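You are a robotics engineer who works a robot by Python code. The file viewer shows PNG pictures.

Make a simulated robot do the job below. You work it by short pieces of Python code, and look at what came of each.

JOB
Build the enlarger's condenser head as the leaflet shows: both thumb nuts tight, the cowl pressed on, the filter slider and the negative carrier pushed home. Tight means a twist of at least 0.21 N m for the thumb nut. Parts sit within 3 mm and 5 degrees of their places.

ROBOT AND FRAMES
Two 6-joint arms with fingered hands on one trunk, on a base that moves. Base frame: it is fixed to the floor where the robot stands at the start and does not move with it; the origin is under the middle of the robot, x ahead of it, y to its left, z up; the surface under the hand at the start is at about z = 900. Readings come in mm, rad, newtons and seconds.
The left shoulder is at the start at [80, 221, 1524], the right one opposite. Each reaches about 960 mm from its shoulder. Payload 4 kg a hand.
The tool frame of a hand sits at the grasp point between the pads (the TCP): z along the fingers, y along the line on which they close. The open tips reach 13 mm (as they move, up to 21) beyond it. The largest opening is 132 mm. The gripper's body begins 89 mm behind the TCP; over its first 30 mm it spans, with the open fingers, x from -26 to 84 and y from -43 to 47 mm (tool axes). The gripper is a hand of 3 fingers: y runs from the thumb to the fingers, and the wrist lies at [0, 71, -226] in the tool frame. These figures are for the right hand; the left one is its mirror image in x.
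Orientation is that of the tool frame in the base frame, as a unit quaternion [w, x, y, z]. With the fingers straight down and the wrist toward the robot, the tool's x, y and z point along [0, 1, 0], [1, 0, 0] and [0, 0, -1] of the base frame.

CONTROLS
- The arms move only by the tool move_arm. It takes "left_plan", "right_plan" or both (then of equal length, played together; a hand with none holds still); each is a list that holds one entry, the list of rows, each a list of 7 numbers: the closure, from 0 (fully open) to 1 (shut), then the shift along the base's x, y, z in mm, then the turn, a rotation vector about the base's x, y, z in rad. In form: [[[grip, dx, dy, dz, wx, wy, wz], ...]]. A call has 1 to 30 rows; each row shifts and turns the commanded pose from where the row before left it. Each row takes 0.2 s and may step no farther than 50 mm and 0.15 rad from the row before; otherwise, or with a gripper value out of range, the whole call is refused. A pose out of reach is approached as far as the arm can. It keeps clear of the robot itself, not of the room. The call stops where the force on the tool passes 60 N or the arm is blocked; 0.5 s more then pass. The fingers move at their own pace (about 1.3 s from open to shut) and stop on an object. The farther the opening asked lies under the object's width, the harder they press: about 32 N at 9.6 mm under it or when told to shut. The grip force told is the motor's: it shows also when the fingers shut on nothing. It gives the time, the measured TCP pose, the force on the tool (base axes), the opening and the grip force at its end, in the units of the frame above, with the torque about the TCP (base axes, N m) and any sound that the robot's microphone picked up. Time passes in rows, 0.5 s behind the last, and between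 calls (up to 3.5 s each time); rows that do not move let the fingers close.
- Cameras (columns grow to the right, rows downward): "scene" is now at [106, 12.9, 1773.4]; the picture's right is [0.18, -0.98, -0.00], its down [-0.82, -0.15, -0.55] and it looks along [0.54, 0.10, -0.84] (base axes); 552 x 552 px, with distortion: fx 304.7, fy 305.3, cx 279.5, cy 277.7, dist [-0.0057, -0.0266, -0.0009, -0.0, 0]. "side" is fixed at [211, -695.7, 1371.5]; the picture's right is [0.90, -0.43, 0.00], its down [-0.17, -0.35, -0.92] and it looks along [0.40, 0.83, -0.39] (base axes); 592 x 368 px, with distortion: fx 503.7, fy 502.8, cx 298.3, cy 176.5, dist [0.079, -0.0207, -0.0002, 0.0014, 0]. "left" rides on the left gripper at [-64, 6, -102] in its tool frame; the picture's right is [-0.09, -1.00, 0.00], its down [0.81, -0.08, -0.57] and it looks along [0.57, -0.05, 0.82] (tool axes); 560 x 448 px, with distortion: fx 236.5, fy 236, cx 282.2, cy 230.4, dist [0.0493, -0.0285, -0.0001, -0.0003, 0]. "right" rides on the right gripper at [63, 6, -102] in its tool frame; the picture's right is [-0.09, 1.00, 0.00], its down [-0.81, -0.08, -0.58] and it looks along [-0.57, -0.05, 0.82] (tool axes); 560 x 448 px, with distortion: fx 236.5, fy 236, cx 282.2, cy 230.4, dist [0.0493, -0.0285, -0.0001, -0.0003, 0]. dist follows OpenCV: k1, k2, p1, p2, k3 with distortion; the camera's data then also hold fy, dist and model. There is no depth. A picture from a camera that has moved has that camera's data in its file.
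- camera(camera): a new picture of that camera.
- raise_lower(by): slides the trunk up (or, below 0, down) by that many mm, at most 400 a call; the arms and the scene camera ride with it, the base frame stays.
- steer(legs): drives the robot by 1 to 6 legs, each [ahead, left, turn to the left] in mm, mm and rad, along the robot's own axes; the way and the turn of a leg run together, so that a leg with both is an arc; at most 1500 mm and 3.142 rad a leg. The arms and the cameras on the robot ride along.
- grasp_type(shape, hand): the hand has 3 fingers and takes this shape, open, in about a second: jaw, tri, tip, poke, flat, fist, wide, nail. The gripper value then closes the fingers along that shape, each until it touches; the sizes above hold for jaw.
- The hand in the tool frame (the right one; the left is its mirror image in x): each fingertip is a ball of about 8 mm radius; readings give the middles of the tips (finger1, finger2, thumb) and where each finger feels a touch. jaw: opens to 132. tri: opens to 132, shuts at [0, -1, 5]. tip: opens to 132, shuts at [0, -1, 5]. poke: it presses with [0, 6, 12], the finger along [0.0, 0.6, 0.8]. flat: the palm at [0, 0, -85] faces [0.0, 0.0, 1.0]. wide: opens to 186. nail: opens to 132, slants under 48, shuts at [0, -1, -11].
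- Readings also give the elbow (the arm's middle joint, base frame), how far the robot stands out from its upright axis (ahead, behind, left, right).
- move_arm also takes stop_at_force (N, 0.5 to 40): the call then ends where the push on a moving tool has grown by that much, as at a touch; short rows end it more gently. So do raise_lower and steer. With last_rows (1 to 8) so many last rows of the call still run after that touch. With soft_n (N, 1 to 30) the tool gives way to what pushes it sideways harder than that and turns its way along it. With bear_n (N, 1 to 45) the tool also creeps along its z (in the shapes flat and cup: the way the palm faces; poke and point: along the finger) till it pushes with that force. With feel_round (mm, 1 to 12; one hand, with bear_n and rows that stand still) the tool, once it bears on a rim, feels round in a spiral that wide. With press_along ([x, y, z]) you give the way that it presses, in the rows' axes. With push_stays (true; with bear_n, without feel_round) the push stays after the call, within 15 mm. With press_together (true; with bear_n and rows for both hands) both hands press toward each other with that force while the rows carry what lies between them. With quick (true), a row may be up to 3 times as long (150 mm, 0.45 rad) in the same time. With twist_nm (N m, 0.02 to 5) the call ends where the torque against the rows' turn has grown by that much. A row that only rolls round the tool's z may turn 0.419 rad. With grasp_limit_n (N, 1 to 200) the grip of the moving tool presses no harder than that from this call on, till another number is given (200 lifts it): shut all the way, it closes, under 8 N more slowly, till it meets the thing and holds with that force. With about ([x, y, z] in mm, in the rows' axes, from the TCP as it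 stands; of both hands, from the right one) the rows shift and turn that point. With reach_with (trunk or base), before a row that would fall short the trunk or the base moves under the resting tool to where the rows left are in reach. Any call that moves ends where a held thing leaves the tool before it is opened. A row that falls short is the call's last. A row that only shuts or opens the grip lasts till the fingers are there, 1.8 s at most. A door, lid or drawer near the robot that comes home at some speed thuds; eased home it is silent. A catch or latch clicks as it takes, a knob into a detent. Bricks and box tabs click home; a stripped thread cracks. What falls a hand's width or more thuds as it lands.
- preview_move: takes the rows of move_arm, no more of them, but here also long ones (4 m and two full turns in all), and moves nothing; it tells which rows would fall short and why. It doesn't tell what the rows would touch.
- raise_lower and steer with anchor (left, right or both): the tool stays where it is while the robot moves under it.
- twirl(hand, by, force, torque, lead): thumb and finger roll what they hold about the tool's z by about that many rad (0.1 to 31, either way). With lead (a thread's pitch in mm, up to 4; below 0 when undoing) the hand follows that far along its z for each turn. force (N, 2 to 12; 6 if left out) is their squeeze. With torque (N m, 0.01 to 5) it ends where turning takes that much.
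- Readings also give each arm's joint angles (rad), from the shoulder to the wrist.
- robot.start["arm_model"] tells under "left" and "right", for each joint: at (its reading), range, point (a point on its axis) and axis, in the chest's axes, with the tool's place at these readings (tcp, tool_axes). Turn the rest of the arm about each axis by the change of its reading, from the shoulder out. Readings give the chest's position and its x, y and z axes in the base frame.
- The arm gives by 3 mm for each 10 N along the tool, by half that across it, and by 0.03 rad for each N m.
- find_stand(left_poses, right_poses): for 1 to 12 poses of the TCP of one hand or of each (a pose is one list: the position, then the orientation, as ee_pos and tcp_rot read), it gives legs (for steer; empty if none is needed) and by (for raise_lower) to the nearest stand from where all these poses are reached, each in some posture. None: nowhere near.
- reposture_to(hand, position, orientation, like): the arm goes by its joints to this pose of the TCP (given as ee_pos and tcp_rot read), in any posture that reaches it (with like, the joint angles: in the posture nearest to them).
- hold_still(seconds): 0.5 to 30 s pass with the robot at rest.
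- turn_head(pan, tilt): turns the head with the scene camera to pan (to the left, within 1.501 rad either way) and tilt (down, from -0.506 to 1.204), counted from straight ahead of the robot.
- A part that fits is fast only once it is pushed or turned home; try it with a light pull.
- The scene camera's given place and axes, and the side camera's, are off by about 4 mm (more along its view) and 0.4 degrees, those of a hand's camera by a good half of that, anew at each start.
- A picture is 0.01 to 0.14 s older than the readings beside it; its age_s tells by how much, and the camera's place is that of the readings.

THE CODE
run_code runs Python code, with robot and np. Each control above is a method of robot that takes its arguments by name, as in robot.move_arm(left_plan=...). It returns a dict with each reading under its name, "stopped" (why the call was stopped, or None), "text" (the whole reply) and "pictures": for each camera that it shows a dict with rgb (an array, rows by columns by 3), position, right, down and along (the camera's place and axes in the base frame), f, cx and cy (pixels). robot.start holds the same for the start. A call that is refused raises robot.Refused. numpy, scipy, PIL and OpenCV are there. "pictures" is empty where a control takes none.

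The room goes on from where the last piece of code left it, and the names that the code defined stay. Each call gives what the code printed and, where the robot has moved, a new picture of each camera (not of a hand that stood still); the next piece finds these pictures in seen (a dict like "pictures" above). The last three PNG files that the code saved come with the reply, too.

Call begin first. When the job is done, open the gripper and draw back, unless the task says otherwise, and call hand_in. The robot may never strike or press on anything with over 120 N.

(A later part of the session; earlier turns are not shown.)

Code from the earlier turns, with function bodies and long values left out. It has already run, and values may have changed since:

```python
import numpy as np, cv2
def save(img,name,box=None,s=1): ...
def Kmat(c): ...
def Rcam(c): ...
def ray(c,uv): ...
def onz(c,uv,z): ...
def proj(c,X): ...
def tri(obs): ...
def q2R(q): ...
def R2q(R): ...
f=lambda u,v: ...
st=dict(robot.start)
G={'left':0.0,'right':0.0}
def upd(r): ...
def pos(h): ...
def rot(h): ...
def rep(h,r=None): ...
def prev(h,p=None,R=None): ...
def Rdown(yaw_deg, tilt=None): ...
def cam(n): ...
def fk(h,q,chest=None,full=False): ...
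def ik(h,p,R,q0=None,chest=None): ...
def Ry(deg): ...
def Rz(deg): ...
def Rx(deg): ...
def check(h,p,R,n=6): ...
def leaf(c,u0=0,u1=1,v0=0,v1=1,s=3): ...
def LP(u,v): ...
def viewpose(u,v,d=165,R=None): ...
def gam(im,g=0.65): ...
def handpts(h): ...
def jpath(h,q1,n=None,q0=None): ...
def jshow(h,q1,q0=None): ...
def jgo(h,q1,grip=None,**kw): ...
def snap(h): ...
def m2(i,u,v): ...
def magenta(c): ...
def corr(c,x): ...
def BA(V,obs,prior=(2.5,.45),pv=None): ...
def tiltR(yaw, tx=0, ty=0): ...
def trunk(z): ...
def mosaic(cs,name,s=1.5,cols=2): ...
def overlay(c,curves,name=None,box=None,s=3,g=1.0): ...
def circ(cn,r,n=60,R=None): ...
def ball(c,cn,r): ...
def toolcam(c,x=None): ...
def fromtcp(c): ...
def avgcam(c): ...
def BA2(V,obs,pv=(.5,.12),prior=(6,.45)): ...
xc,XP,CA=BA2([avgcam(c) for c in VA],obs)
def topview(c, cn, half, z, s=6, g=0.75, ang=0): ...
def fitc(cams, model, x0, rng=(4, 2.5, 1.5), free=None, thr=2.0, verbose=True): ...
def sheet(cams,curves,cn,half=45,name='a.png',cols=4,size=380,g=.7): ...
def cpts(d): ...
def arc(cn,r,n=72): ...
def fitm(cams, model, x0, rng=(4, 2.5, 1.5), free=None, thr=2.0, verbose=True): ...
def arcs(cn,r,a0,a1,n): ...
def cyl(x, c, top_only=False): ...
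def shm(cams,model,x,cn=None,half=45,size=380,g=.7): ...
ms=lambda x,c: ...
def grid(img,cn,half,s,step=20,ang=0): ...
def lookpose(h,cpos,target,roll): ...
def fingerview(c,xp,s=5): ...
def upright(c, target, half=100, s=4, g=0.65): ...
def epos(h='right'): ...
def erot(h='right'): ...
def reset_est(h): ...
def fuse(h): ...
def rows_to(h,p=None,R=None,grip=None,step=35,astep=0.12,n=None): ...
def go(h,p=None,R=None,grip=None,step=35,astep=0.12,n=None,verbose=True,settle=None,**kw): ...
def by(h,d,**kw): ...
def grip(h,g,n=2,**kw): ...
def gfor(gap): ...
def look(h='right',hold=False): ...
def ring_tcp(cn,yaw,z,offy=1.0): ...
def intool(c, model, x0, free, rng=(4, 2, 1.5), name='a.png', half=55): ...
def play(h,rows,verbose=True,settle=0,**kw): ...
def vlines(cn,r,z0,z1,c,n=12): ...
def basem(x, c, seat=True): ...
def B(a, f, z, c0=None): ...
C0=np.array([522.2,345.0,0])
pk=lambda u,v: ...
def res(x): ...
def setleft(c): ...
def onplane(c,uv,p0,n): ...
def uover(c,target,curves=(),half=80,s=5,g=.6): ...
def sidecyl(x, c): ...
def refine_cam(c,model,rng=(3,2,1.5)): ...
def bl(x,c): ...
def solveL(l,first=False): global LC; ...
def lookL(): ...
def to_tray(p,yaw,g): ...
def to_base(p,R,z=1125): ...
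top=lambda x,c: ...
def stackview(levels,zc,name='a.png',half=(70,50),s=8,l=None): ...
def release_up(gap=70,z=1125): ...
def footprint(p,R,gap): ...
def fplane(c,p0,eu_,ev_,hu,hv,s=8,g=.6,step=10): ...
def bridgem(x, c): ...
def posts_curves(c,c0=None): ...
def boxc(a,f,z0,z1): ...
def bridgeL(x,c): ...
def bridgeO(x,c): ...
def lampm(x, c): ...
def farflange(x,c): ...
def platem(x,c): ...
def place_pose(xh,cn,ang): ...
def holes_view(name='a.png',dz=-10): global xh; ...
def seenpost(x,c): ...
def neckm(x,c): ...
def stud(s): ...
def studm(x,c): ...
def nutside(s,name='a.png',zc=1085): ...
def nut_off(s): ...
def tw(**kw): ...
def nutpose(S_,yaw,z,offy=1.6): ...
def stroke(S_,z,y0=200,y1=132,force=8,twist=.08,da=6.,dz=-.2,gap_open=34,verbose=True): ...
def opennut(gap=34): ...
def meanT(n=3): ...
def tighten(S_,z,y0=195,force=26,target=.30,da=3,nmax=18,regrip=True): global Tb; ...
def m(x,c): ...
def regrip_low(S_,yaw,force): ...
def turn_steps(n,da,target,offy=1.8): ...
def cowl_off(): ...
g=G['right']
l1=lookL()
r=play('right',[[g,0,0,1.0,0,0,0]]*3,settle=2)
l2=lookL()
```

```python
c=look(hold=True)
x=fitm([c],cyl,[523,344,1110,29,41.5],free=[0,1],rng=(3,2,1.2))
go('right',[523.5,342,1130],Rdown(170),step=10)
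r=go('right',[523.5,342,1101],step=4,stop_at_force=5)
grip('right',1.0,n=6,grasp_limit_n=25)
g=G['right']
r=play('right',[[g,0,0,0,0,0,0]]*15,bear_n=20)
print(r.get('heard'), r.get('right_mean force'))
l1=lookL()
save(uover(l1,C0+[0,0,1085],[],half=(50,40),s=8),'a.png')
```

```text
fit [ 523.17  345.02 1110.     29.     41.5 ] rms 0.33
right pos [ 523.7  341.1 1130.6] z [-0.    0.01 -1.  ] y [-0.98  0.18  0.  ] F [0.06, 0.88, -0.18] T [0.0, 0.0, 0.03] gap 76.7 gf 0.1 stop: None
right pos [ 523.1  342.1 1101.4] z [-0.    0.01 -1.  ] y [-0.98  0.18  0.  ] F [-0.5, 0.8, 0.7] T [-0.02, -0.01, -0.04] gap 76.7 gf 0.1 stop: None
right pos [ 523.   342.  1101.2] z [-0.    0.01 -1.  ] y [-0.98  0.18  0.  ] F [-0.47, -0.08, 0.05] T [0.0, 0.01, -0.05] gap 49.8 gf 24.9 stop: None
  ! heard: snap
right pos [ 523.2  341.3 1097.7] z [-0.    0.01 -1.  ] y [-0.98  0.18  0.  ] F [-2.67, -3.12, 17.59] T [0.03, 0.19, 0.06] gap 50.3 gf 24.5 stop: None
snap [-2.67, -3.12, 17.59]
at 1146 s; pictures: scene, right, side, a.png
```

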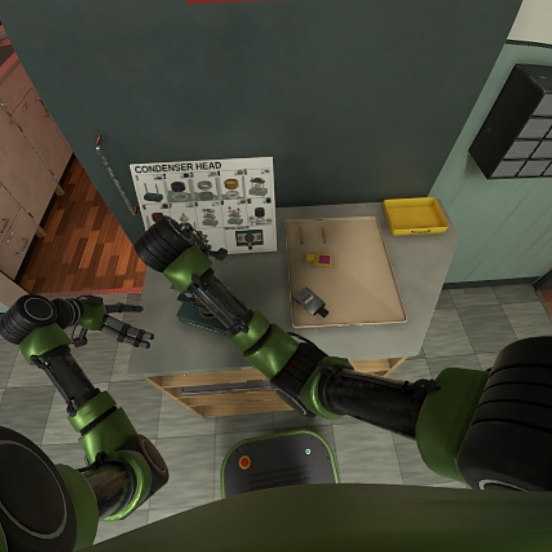

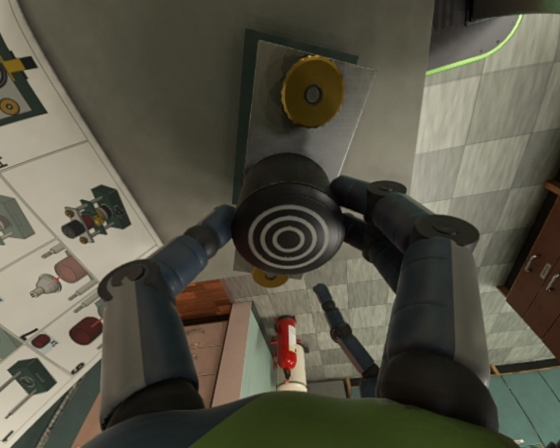

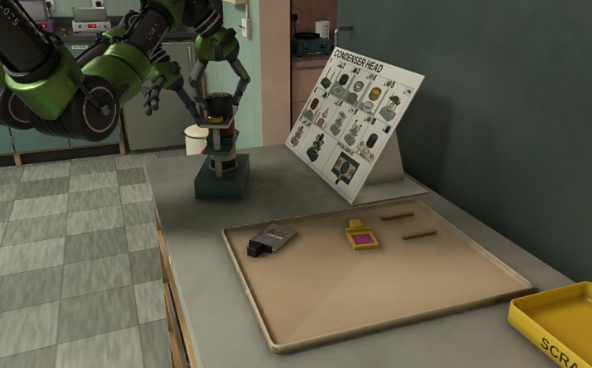

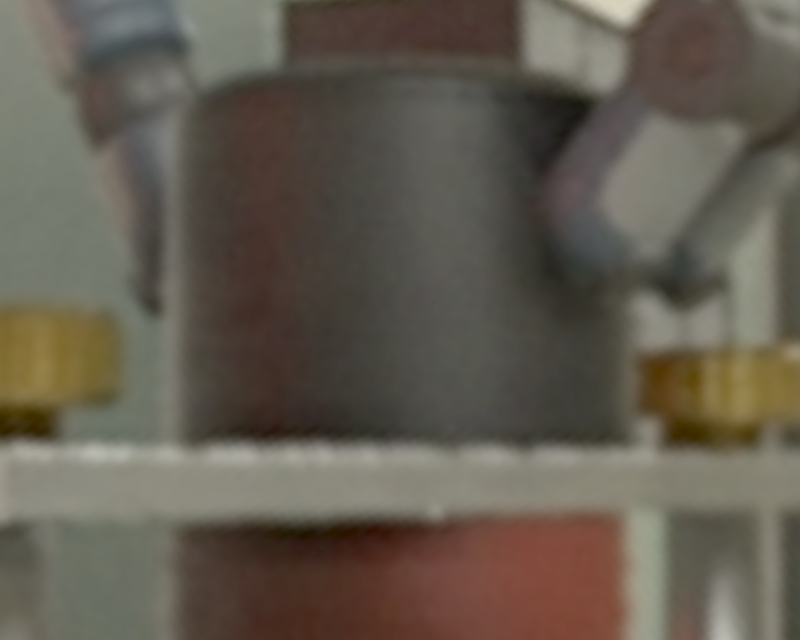

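```python
g=G['right']
def cowlgap(l):
    return uover(l,C0+[0,0,1090],[],half=(20,30),s=10)
ims=[cowlgap(l1)]
play('right',[[g,0,0,1.0,0,0,0]]*3,settle=3)
for k in range(14):
    F=np.array(st['right_ft_force'])
    d=np.clip(F[:2]*0.15,-.5,.5)
    r=play('right',[[g,float(d[0]),float(d[1]),0.7,0,0,0]],settle=3,verbose=False)
    print(pos('right'),r.get('right_mean force'),r.get('heard'))
    if r['right_mean force'][2]<-4.5 or pos('right')[2]>1103: break
ims.append(cowlgap(lookL()))
save(np.hstack(ims),'a.png')
```

```text
right pos [ 523.3  341.2 1098. ] z [-0.    0.01 -1.  ] y [-0.98  0.18  0.  ] F [-2.18, -2.42, 14.85] T [0.04, 0.17, 0.06] gap 50.3 gf 25.2 stop: None
[ 523.2  341.2 1098. ] [-1.46, -2.3, 13.9] None
[ 523.2  341.2 1098.2] [-1.75, -2.0, 11.8] None
[ 523.2  341.2 1098.2] [-1.55, -2.29, 12.11] None
[ 522.1  341.7 1099.4] [0.91, -0.61, 9.85] None
[ 522.2  341.6 1099.4] [0.22, 0.41, 9.29] None
[ 522.2  341.6 1099.5] [-0.09, 0.44, 8.34] None
[ 522.2  341.6 1099.6] [-0.71, 0.97, 6.2] None
[ 522.1  341.6 1099.8] [1.66, 0.73, 3.82] None
[ 522.2  341.6 1099.8] [0.76, 0.31, 2.3] None
[ 522.1  341.5 1099.8] [0.88, 1.08, 1.96] None
[ 523.1  341.3 1100.3] [0.71, 0.67, 0.77] None
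[ 523.1  341.3 1100.3] [-0.05, -0.6, 0.22] None
[ 523.1  341.3 1100.6] [-0.12, -0.91, -0.06] None
[ 523.2  341.2 1100.8] [-0.34, -0.05, -3.68] None
at 1160 s; pictures: scene, side, a.png
```

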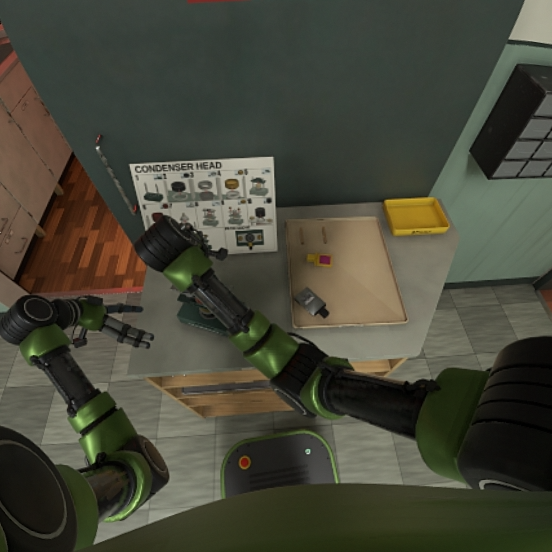

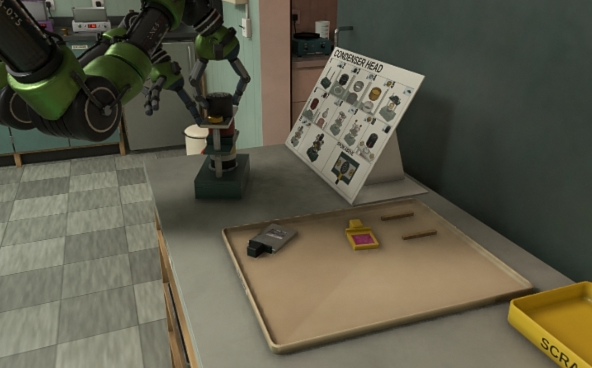

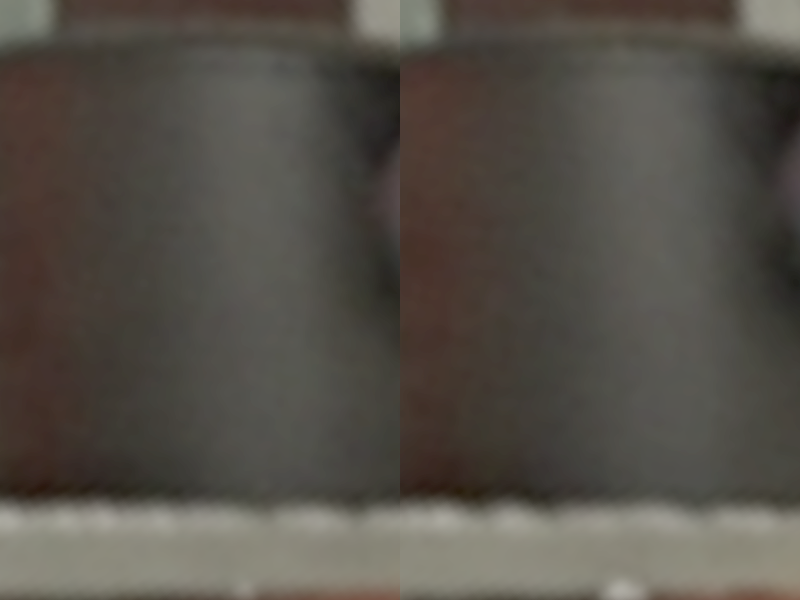

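```python
g=G['right']
r=play('right',[[g,0,0,0,0,0,0]]*15,bear_n=20)
print(r.get('heard'))
play('right',[[g,0,0,1.0,0,0,0]]*8,settle=3)
reset_est('right')
release_up(76,1165)
l2=lookL()
save(uover(l2,C0+[0,0,1020],[],half=(110,125),s=4),'a.png')
```

```text
right pos [ 523.3  341.5 1097.5] z [ 0.    0.01 -1.  ] y [-0.98  0.18  0.  ] F [-2.57, -2.33, 16.87] T [0.09, 0.25, 0.05] gap 50.0 gf 25.3 stop: None
None
right pos [ 523.   342.5 1098.9] z [-0.    0.01 -1.  ] y [-0.98  0.18  0.  ] F [-1.65, -0.16, 4.42] T [0.05, 0.15, -0.01] gap 50.0 gf 25.4 stop: None
right pos [ 522.5  340.8 1125.6] z [ 0.01  0.01 -1.  ] y [-0.98  0.18 -0.  ] F [-0.4, -0.1, -0.4] T [0.01, -0.03, 0.01] gap 77.1 gf 0.0 stop: None
at 1171 s; pictures: scene, right, side, a.png
```

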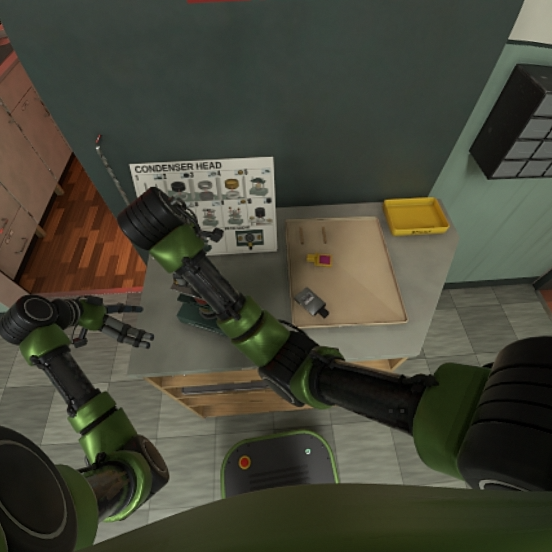

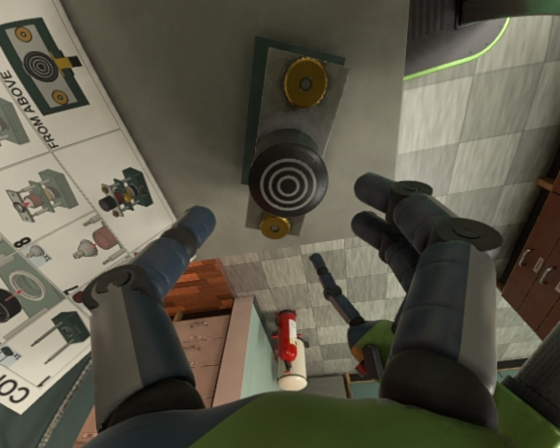

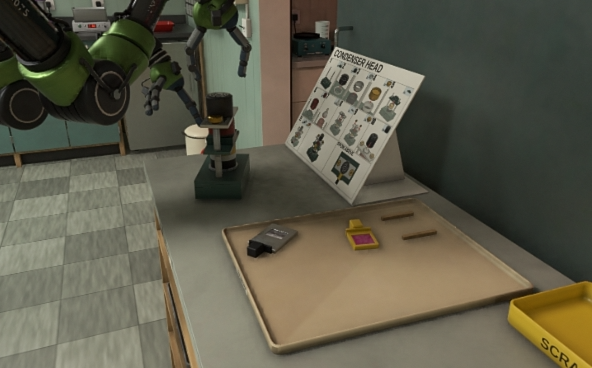

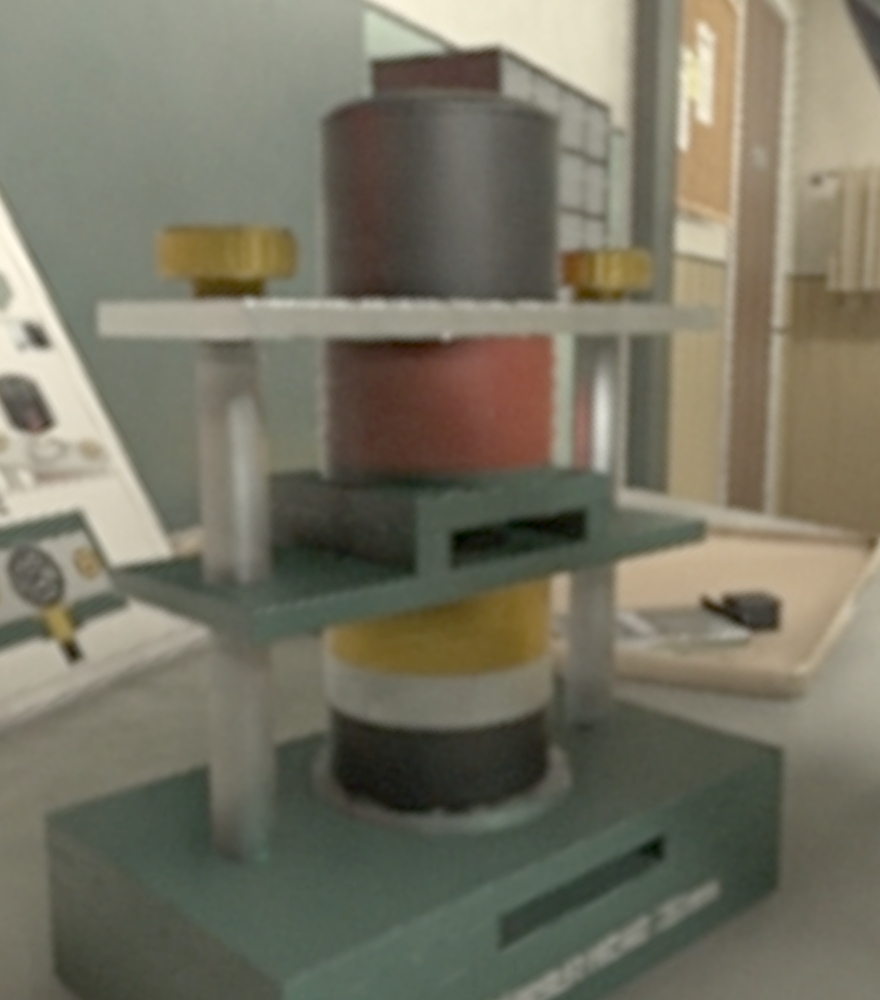

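```python
ims=[uover(CA[i],[520,45,915],[],half=80,s=4) for i in (0,4,7,8)]
save(np.vstack([np.hstack(ims[:2]),np.hstack(ims[2:])]),'a.png')
ims=[uover(CA[i],[668,-10,915],[],half=60,s=5) for i in (2,3,4)]
save(np.hstack(ims),'b.png')
for i in range(len(CA)): print(i,CA[i]['position'],CA[i]['along'])
```

```text
0 [ 489.53   14.89 1119.44] [ 0.58  0.05 -0.81]
1 [ 495.23 -130.79 1122.47] [ 0.56 -0.11 -0.82]
2 [ 633.5  -148.75 1120.62] [ 0.56 -0.1  -0.82]
3 [ 630.42  -31.86 1122.41] [ 0.57  0.09 -0.82]
4 [ 652.41  -74.36 1120.32] [ 0.33  0.47 -0.82]
5 [ 599.17 -224.01 1121.5 ] [ 0.33  0.47 -0.82]
6 [ 480.71 -186.21 1121.17] [ 0.33  0.47 -0.82]
7 [ 511.68  -55.53 1121.56] [ 0.24  0.52 -0.82]
8 [ 500.19   61.69 1241.17] [ 0.34  0.47 -0.81]
9 [ 487.24  274.42 1235.91] [ 0.29  0.49 -0.82]
10 [ 442.51  288.25 1236.62] [ 0.47  0.33 -0.82]
11 [ 514.53  271.88 1236.3 ] [-0.1   0.57 -0.82]
12 [ 480.43  299.15 1259.41] [ 0.1   0.15 -0.98]
13 [ 364.92  265.71 1202.58] [ 0.68  0.5  -0.54]
at 1171 s; pictures: a.png, b.png
```

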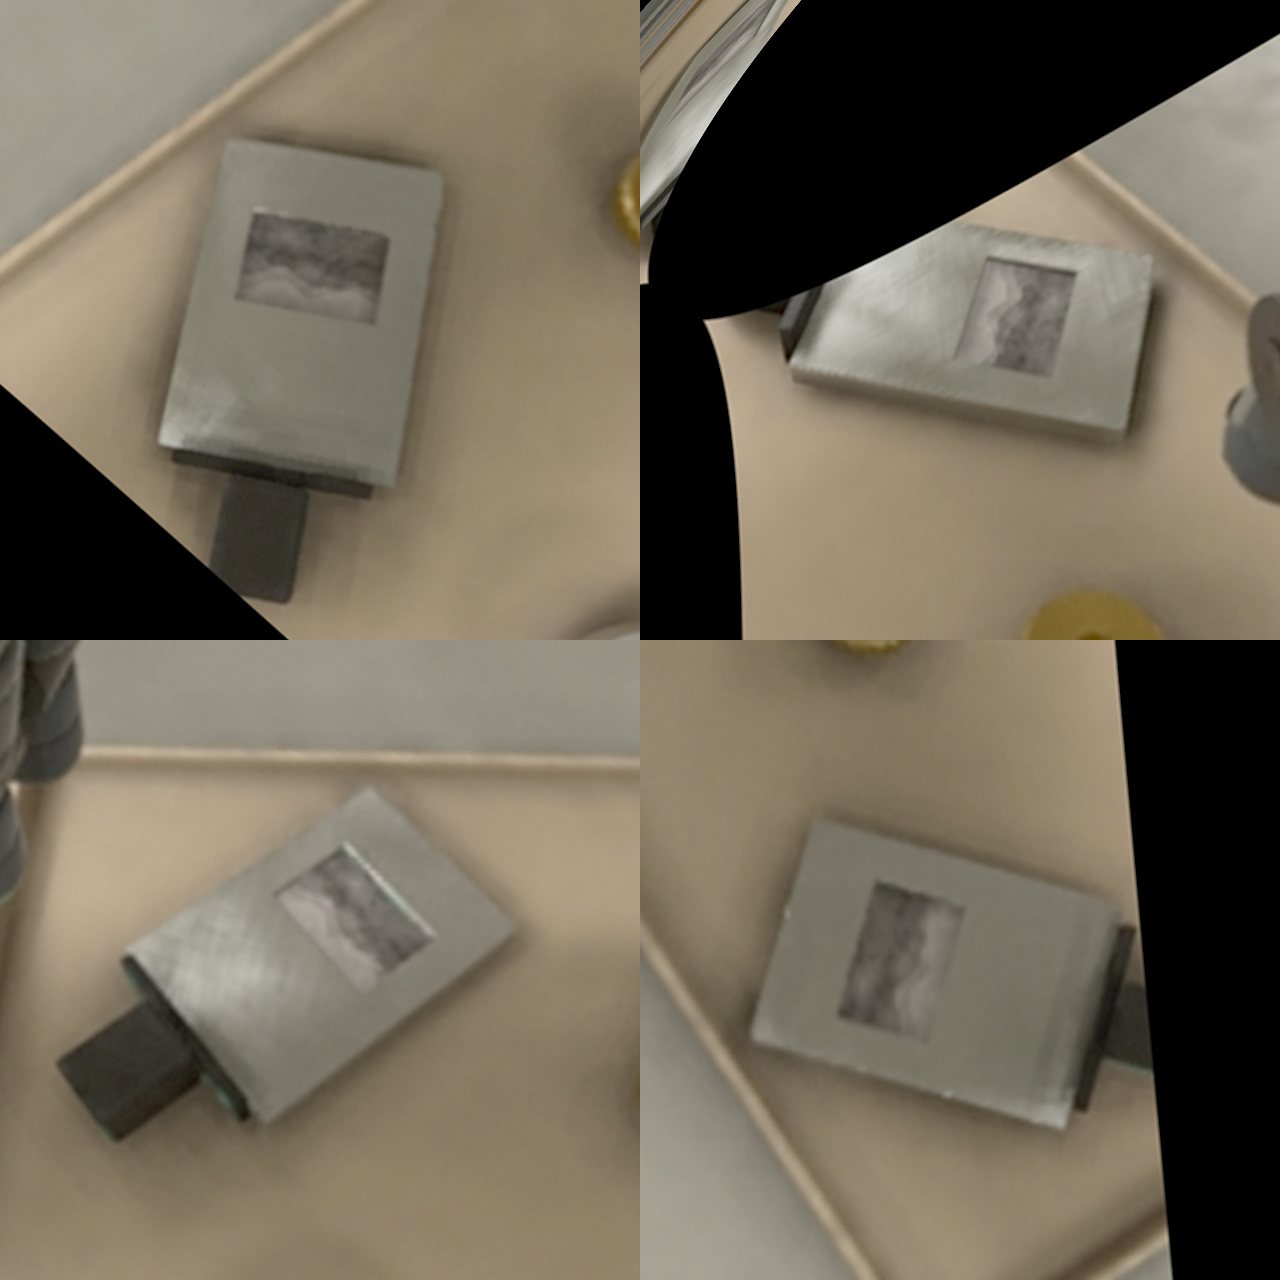

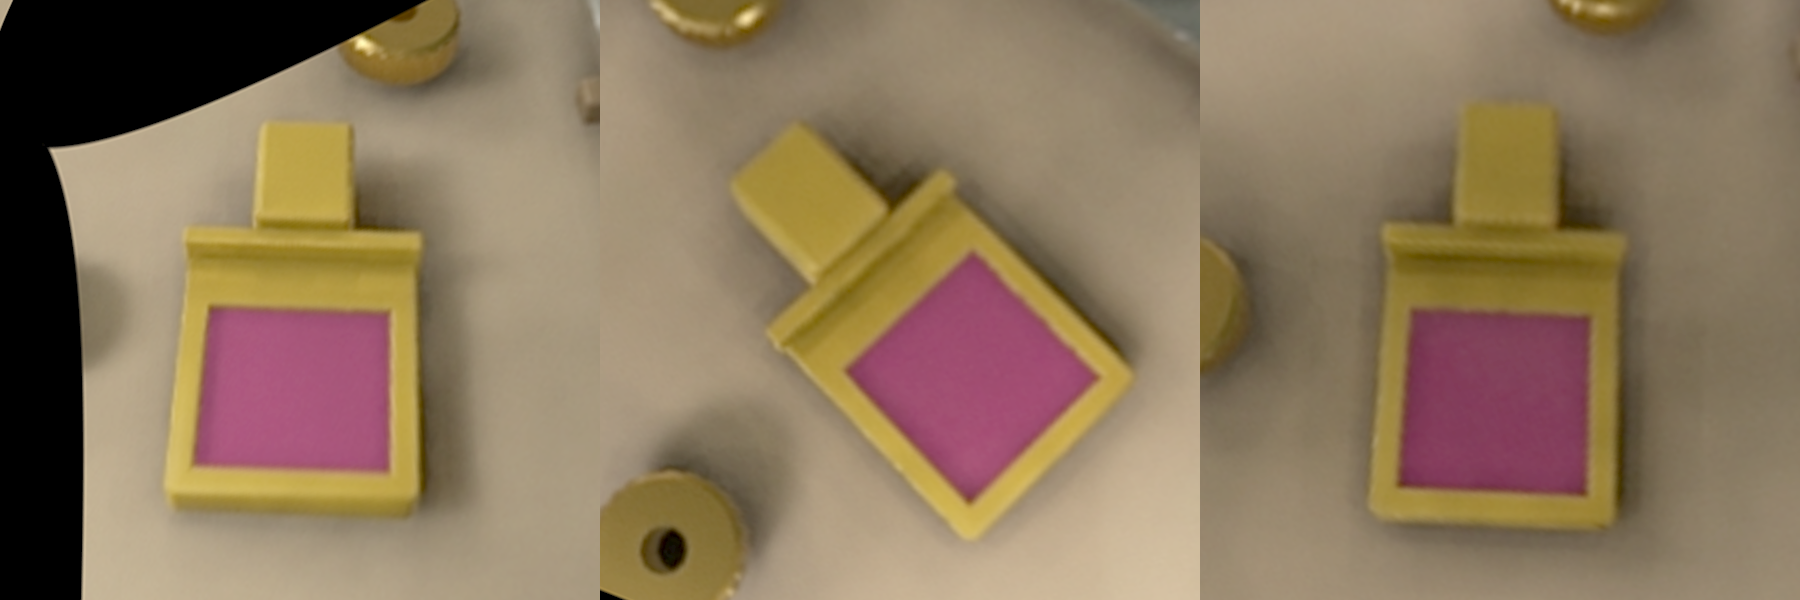

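```python
go('right',[525,230,1165],Rdown(172),step=30,verbose=False,settle=0)
go('right',[540,70,1090],Rdown(140),step=30,verbose=False,settle=0)
go('right',[500,30,1020],Rdown(124),step=30)
for sh in('tri','tip','jaw'):
    upd(robot.grasp_type(shape=sh,hand='right'));G['right']=0
    for gp in (36,18):
        grip('right',gfor(gp),n=6,verbose=False)
        print(sh,gp,st['right_finger_gap'],st['right_fingertips'])
grip('right',0,n=6,verbose=False)
CC=[look(hold=True)]
print(st['right_joint angles'])
save(uover(CC[0],[510,40,915],[],half=80,s=6),'a.png')
```

```text
right pos [ 499.1   27.9 1018.9] z [-0.  0. -1.] y [-0.56  0.83  0.  ] F [-0.06, -0.14, -0.27] T [0.02, -0.01, -0.01] gap 77.1 gf 0.1 stop: None
tri 36 35.7 [[12.1, 25.4, 5.2], [-11.8, 25.7, 5.0], [-0.5, -27.3, 4.3]]
tri 18 16.2 [[12.4, 17.6, 6.3], [-11.7, 16.6, 5.9], [0.3, -18.7, 4.1]]
tip 36 35.9 [[11.6, 26.1, 5.0], [-11.5, 26.4, 4.7], [-0.1, -26.3, 5.1]]
tip 18 18.6 [[12.1, 16.6, 5.4], [-12.5, 17.0, 5.2], [0.3, -18.2, 3.3]]
jaw 36 35.3 [[11.6, 26.2, 5.6], [-12.6, 25.5, 4.6], [0.4, -27.2, 4.0]]
jaw 18 18.5 [[12.2, 16.4, 4.6], [-12.6, 17.5, 5.3], [0.7, -18.7, 4.2]]
[-0.237, 0.094, 0.0, 1.993, -0.658, -1.758, -2.162]
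at 1197 s; pictures: scene, right, side, a.png
```

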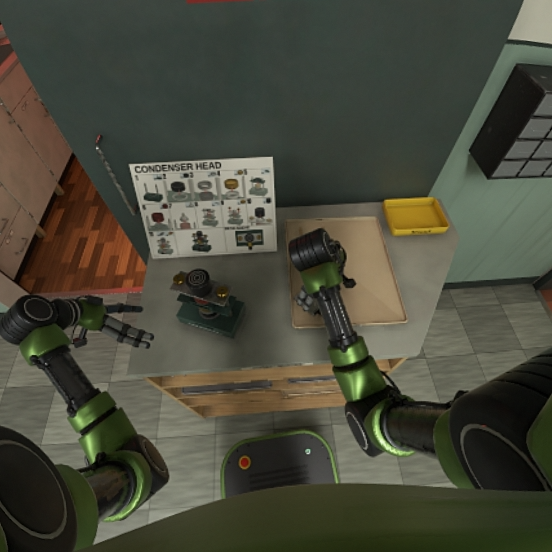

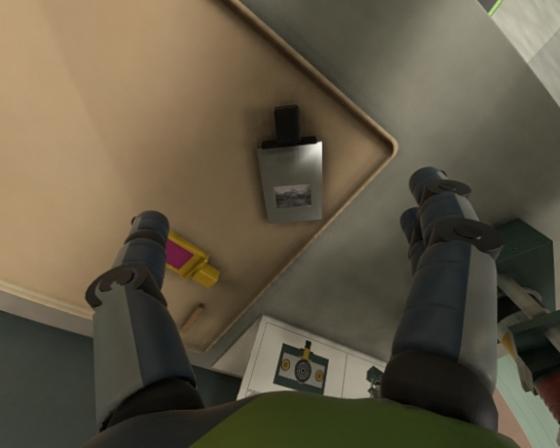

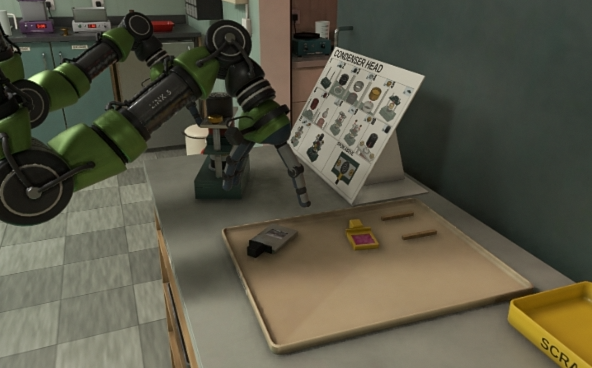

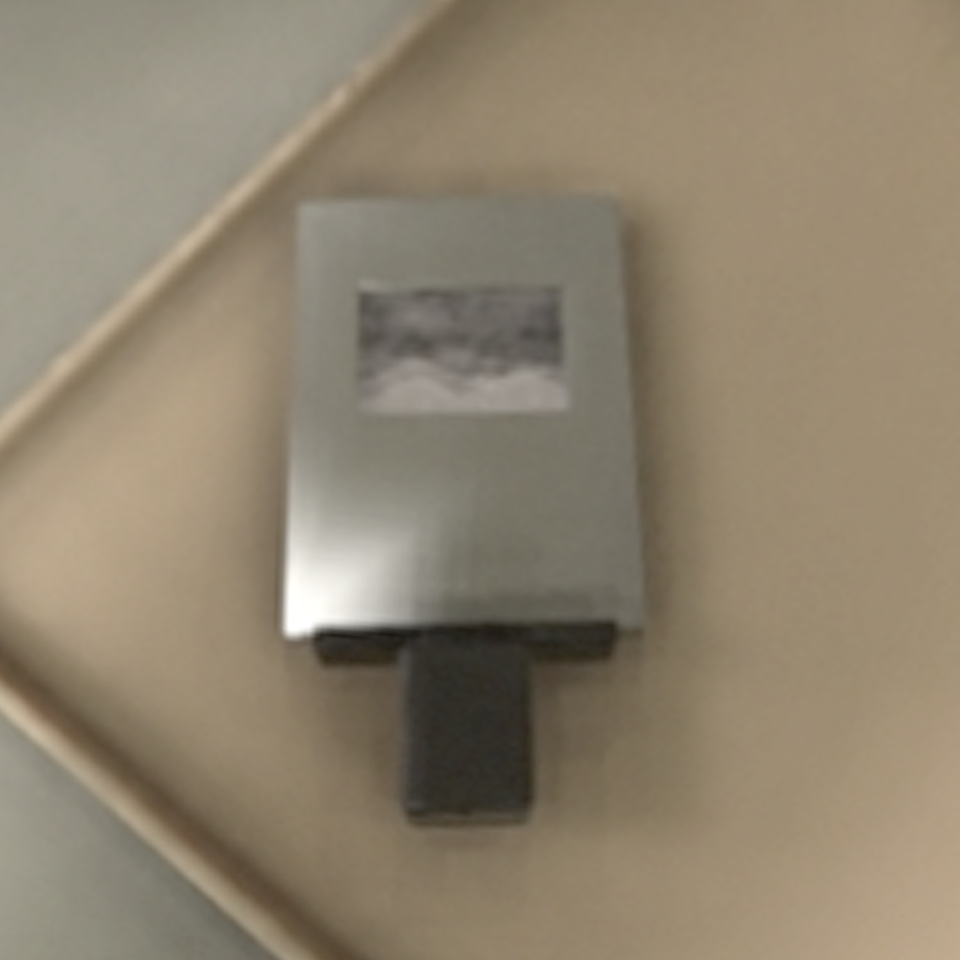

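```python
def tryq(h,p,R):
    q,e,m=ik(h,np.array(p,float),R,np.array(st[h+'_joint angles']));return q,round(e,4),round(m,2)
plans=[([492,22,960],Rdown(124)),([470,-10,965],tiltR(172,0,-15)),([455,50,975],tiltR(88,0,-15)),([600,10,965],tiltR(88,0,-15)),([655,-45,960],Rdown(164))]
for p,R in plans: print(p,tryq('right',p,R),(np.array(p)+handpts('right')@R.T)[:,2].min())
```

```text
[492, 22, 960] (array([-0.22,  0.03,  0.  ,  1.88, -0.64, -1.61, -2.07]), np.float64(0.0), np.float64(0.4)) 947.0
[470, -10, 965] (array([ 0.14, -0.15,  0.  ,  2.07,  0.17, -1.21, -3.  ]), np.float64(0.0523), np.float64(0.0)) 947.2665833561917
[455, 50, 975] (array([-0.38, -0.07,  0.  ,  2.01, -0.79, -1.92, -1.35]), np.float64(0.0), np.float64(0.09)) 957.2665833561917
[600, 10, 965] (array([-0.19,  0.26,  0.  ,  1.58, -0.74, -1.72, -1.42]), np.float64(0.0), np.float64(0.29)) 947.2665833561917
[655, -45, 960] (array([ 0.04,  0.36,  0.  ,  1.44, -0.17, -1.13, -2.88]), np.float64(0.0), np.float64(0.12)) 947.0
at 1197 s; pictures: none, as the robot has not moved
```

```python
plans=[([492,22,965],Rdown(124)),([470,-10,970],tiltR(165,0,-15)),([455,50,985],tiltR(90,0,-12)),([600,10,970],tiltR(88,0,-15)),([655,-45,965],Rdown(164))]
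for p,R in plans:
    r=go('right',p,R,step=25,astep=.1)
    CC.append(look(hold=True))
mosaic(CC[1:],'a.png',1.2,3)
```

```text
right pos [493.3  21.8 968.2] z [ 0. -0. -1.] y [-0.56  0.83 -0.  ] F [0.34, -0.03, -0.29] T [0.02, -0.04, -0.01] gap 130.9 gf 0.0 stop: None
right pos [470.3  -8.1 970.7] z [ 0.07  0.25 -0.97] y [-0.96  0.26 -0.  ] F [0.17, 0.25, -0.01] T [0.04, -0.02, -0.01] gap 130.9 gf 0.0 stop: None
right pos [456.   52.6 985.2] z [ 0.2  -0.01 -0.98] y [ 0.    1.   -0.01] F [-0.39, -0.26, -0.24] T [0.0, -0.02, 0.03] gap 130.9 gf 0.0 stop: None
right pos [598.1  10.9 969.2] z [ 0.26 -0.01 -0.97] y [ 0.03  1.   -0.  ] F [0.83, 0.16, -0.39] T [0.01, 0.02, 0.02] gap 130.9 gf 0.1 stop: None
right pos [654.6 -44.  965. ] z [-0. -0. -1.] y [-0.96  0.27 -0.  ] F [0.17, 0.02, -0.67] T [0.01, 0.02, 0.0] gap 130.9 gf 0.1 stop: None
at 1212 s; pictures: scene, right, side
```

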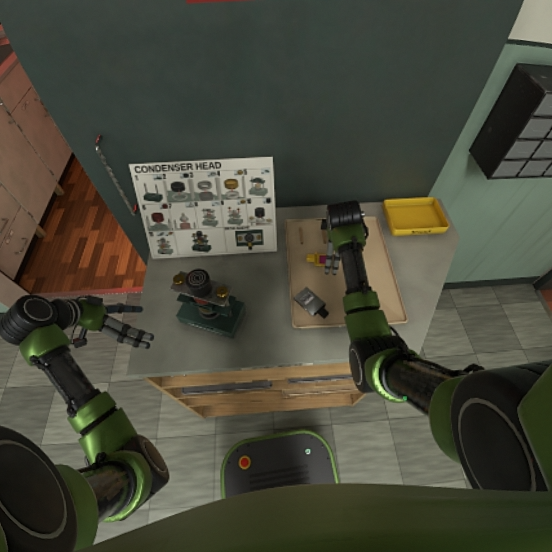

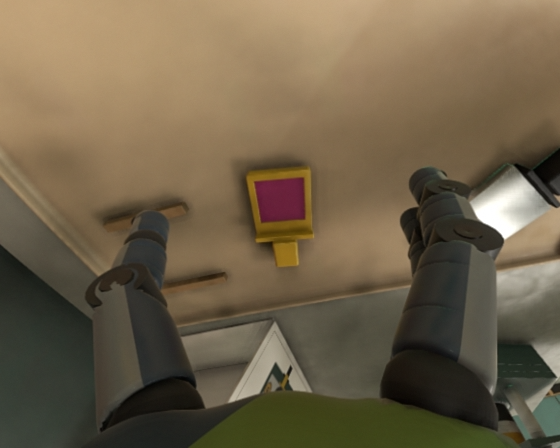

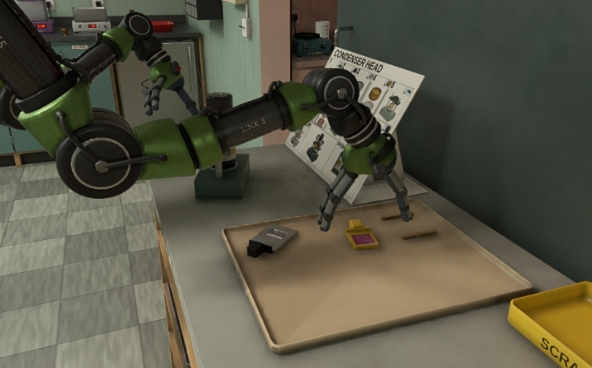

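```python
ims=[uover(CC[i],[505,32,915],[],half=(70,55),s=4.4,g=.5) for i in (1,2,3)]
save(np.hstack(ims),'c1.png')
ims=[uover(CC[i],[668,-10,915],[],half=(55,45),s=5.5,g=.7) for i in (3,4,5)]
save(np.hstack(ims),'c2.png')
```

```text
at 1212 s; pictures: c1.png, c2.png
```

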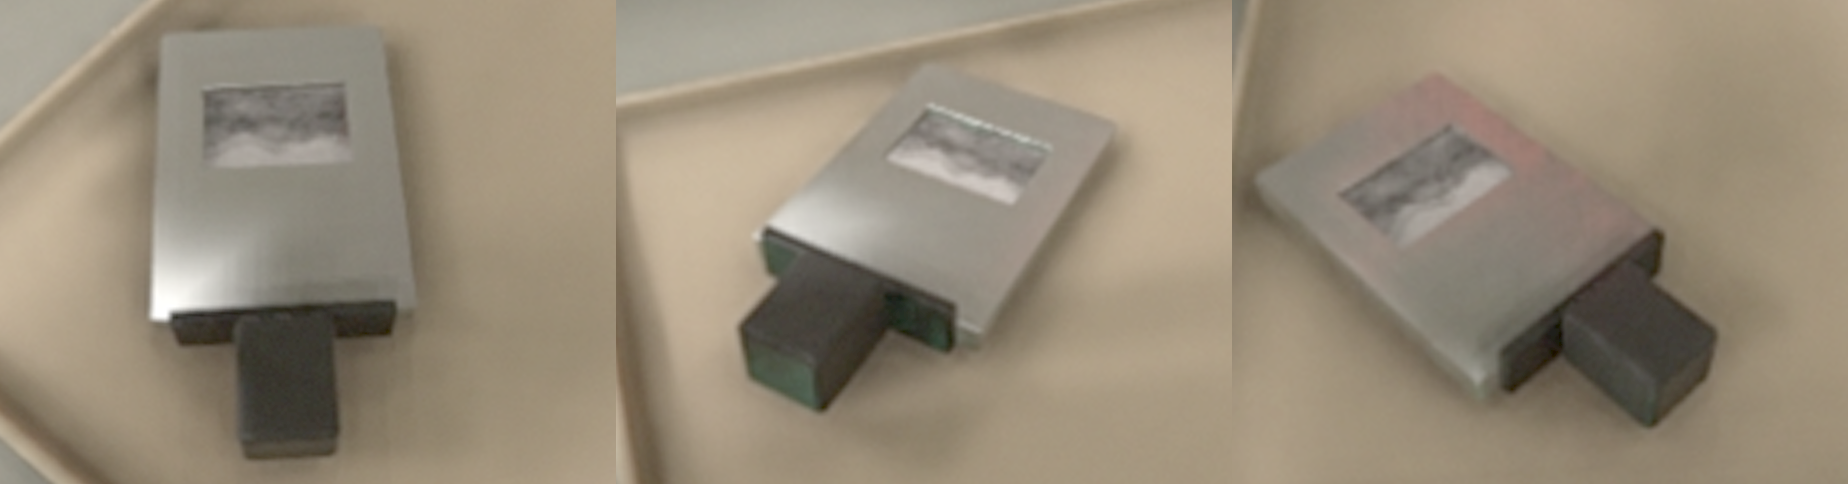

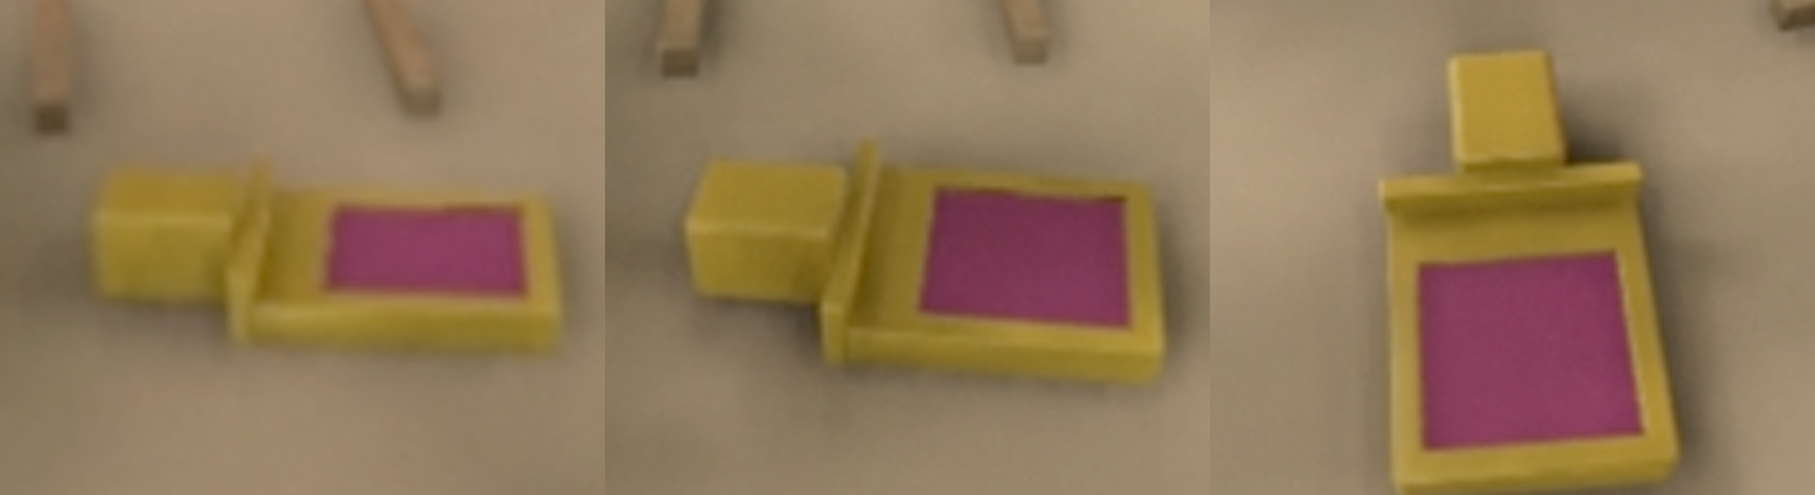

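```python
def boxes(x):
    L,W,T,tf,Wf,Hf,Lh,Wh,Hh=x[6:15]
    return [(np.array([0,-W/2,0]),np.array([L,W/2,T])),(np.array([-tf,-Wf/2,0]),np.array([0,Wf/2,Hf])),(np.array([-tf-Lh,-Wh/2,0]),np.array([-tf,Wh/2,Hh]))]
def Rsl(x): return Rz(x[3])@Ry(x[4])@Rx(x[5])
def edges(bx):
    out=[]
    for lo,hi in bx:
        for ax in range(3):
            o=[a for a in range(3) if a!=ax]
            for s0 in(0,1):
                for s1 in(0,1):
                    a=lo.copy();a[o[0]]=(lo,hi)[s0][o[0]];a[o[1]]=(lo,hi)[s1][o[1]];b=a.copy();b[ax]=hi[ax]
                    out.append((a,b))
    return out
def visible(P,cp,bx,eps=.15):
    d=cp-P;d/=np.linalg.norm(d,axis=1)[:,None];ok=np.ones(len(P),bool)
    for lo,hi in bx:
        t0=(lo+eps-P)/d;t1=(hi-eps-P)/d
        tn=np.minimum(t0,t1).max(1);tx=np.maximum(t0,t1).min(1)
        ok&=~((tx>tn)&(tx>0))
    return ok
def mkslider(x0,skip=(),occl=None):
    cache={}
    ns=[max(3,int(np.linalg.norm(b-a)/2)) for a,b in edges(boxes(np.array(x0,float)))]
    def model(x,c):
        R=Rsl(x);T=np.array(x[:3]);E=edges(boxes(x));key=tuple(np.round(c['position'],2))
        PP=[np.linspace(a,b,n+2)[1:-1] for (a,b),n in zip(E,ns)]
        if key not in cache:
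            cp=R.T@(c['position']-T);vs=[]
            for i,P in enumerate(PP):
                v=visible(P,cp,boxes(x))
                if i in skip: v[:]=False
                if occl is not None: v&=~occl(T+P@R.T,c)
                vs.append(v)
            cache[key]=vs
        return [T+P[v]@R.T for P,v in zip(PP,cache[key]) if v.sum()>=3]
    return model
xf0=np.array([669,-5,908,254,0,0,52,46,8,3,46,14,24,18,18.])
camsF=[CC[3],CC[4],CC[5],CA[2],CA[3],CA[4]]
m=mkslider(xf0)
xf=fitm(camsF,m,xf0,free=[0,1,3],rng=(4,3,2))
xf=fitm(camsF,mkslider(xf),xf,free=[0,1,2,3,6,7,8,9,10,11,12,13,14],rng=(2.5,2,1.5,1.2))
m=mkslider(xf)
ims=[uover(c,[668,-10,915],[(np.vstack(m(xf,c)),'blue')],half=(55,50),s=5,g=.7) for c in camsF]
save(np.vstack([np.hstack(ims[:3]),np.hstack(ims[3:])]),'c2.png')
xc0=np.array([489,29.5,908,34.3,0,0,78,56,6.5,3,46,12,24,18,16.])
camsC=[CC[0],CC[1],CC[2],CC[3],CA[0],CA[7]]
xk=fitm(camsC,mkslider(xc0),xc0,free=[0,1,3],rng=(5,3,2))
xk=fitm(camsC,mkslider(xk),xk,free=[0,1,2,3,6,7,8,9,10,11,12,13,14],rng=(2.5,2,1.5,1.2))
m=mkslider(xk)
ims=[uover(c,[508,40,915],[(np.vstack(m(xk,c)),'red')],half=(70,65),s=4,g=.55) for c in camsC]
save(np.vstack([np.hstack(ims[:3]),np.hstack(ims[3:])]),'c1.png')
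```

```text
fit [669.87  -2.87 908.   254.19   0.     0.    52.    46.     8.     3.    46.    14.    24.    18.    18.  ] rms 0.77
fit [670.21  -2.39 908.52 253.87   0.     0.    51.59  46.34   7.18   4.45  46.8   13.68  25.46  19.77  16.6 ] rms 0.32
fit [489.46  29.43 908.    34.68   0.     0.    78.    56.     6.5    3.    46.    12.    24.    18.    16.  ] rms 0.73
fit [487.22  27.63 914.35  34.24   0.     0.    81.19  58.06   0.38   0.31  47.18   5.89  26.4   19.13  11.22] rms 0.28
at 1212 s; pictures: c2.png, c1.png
```

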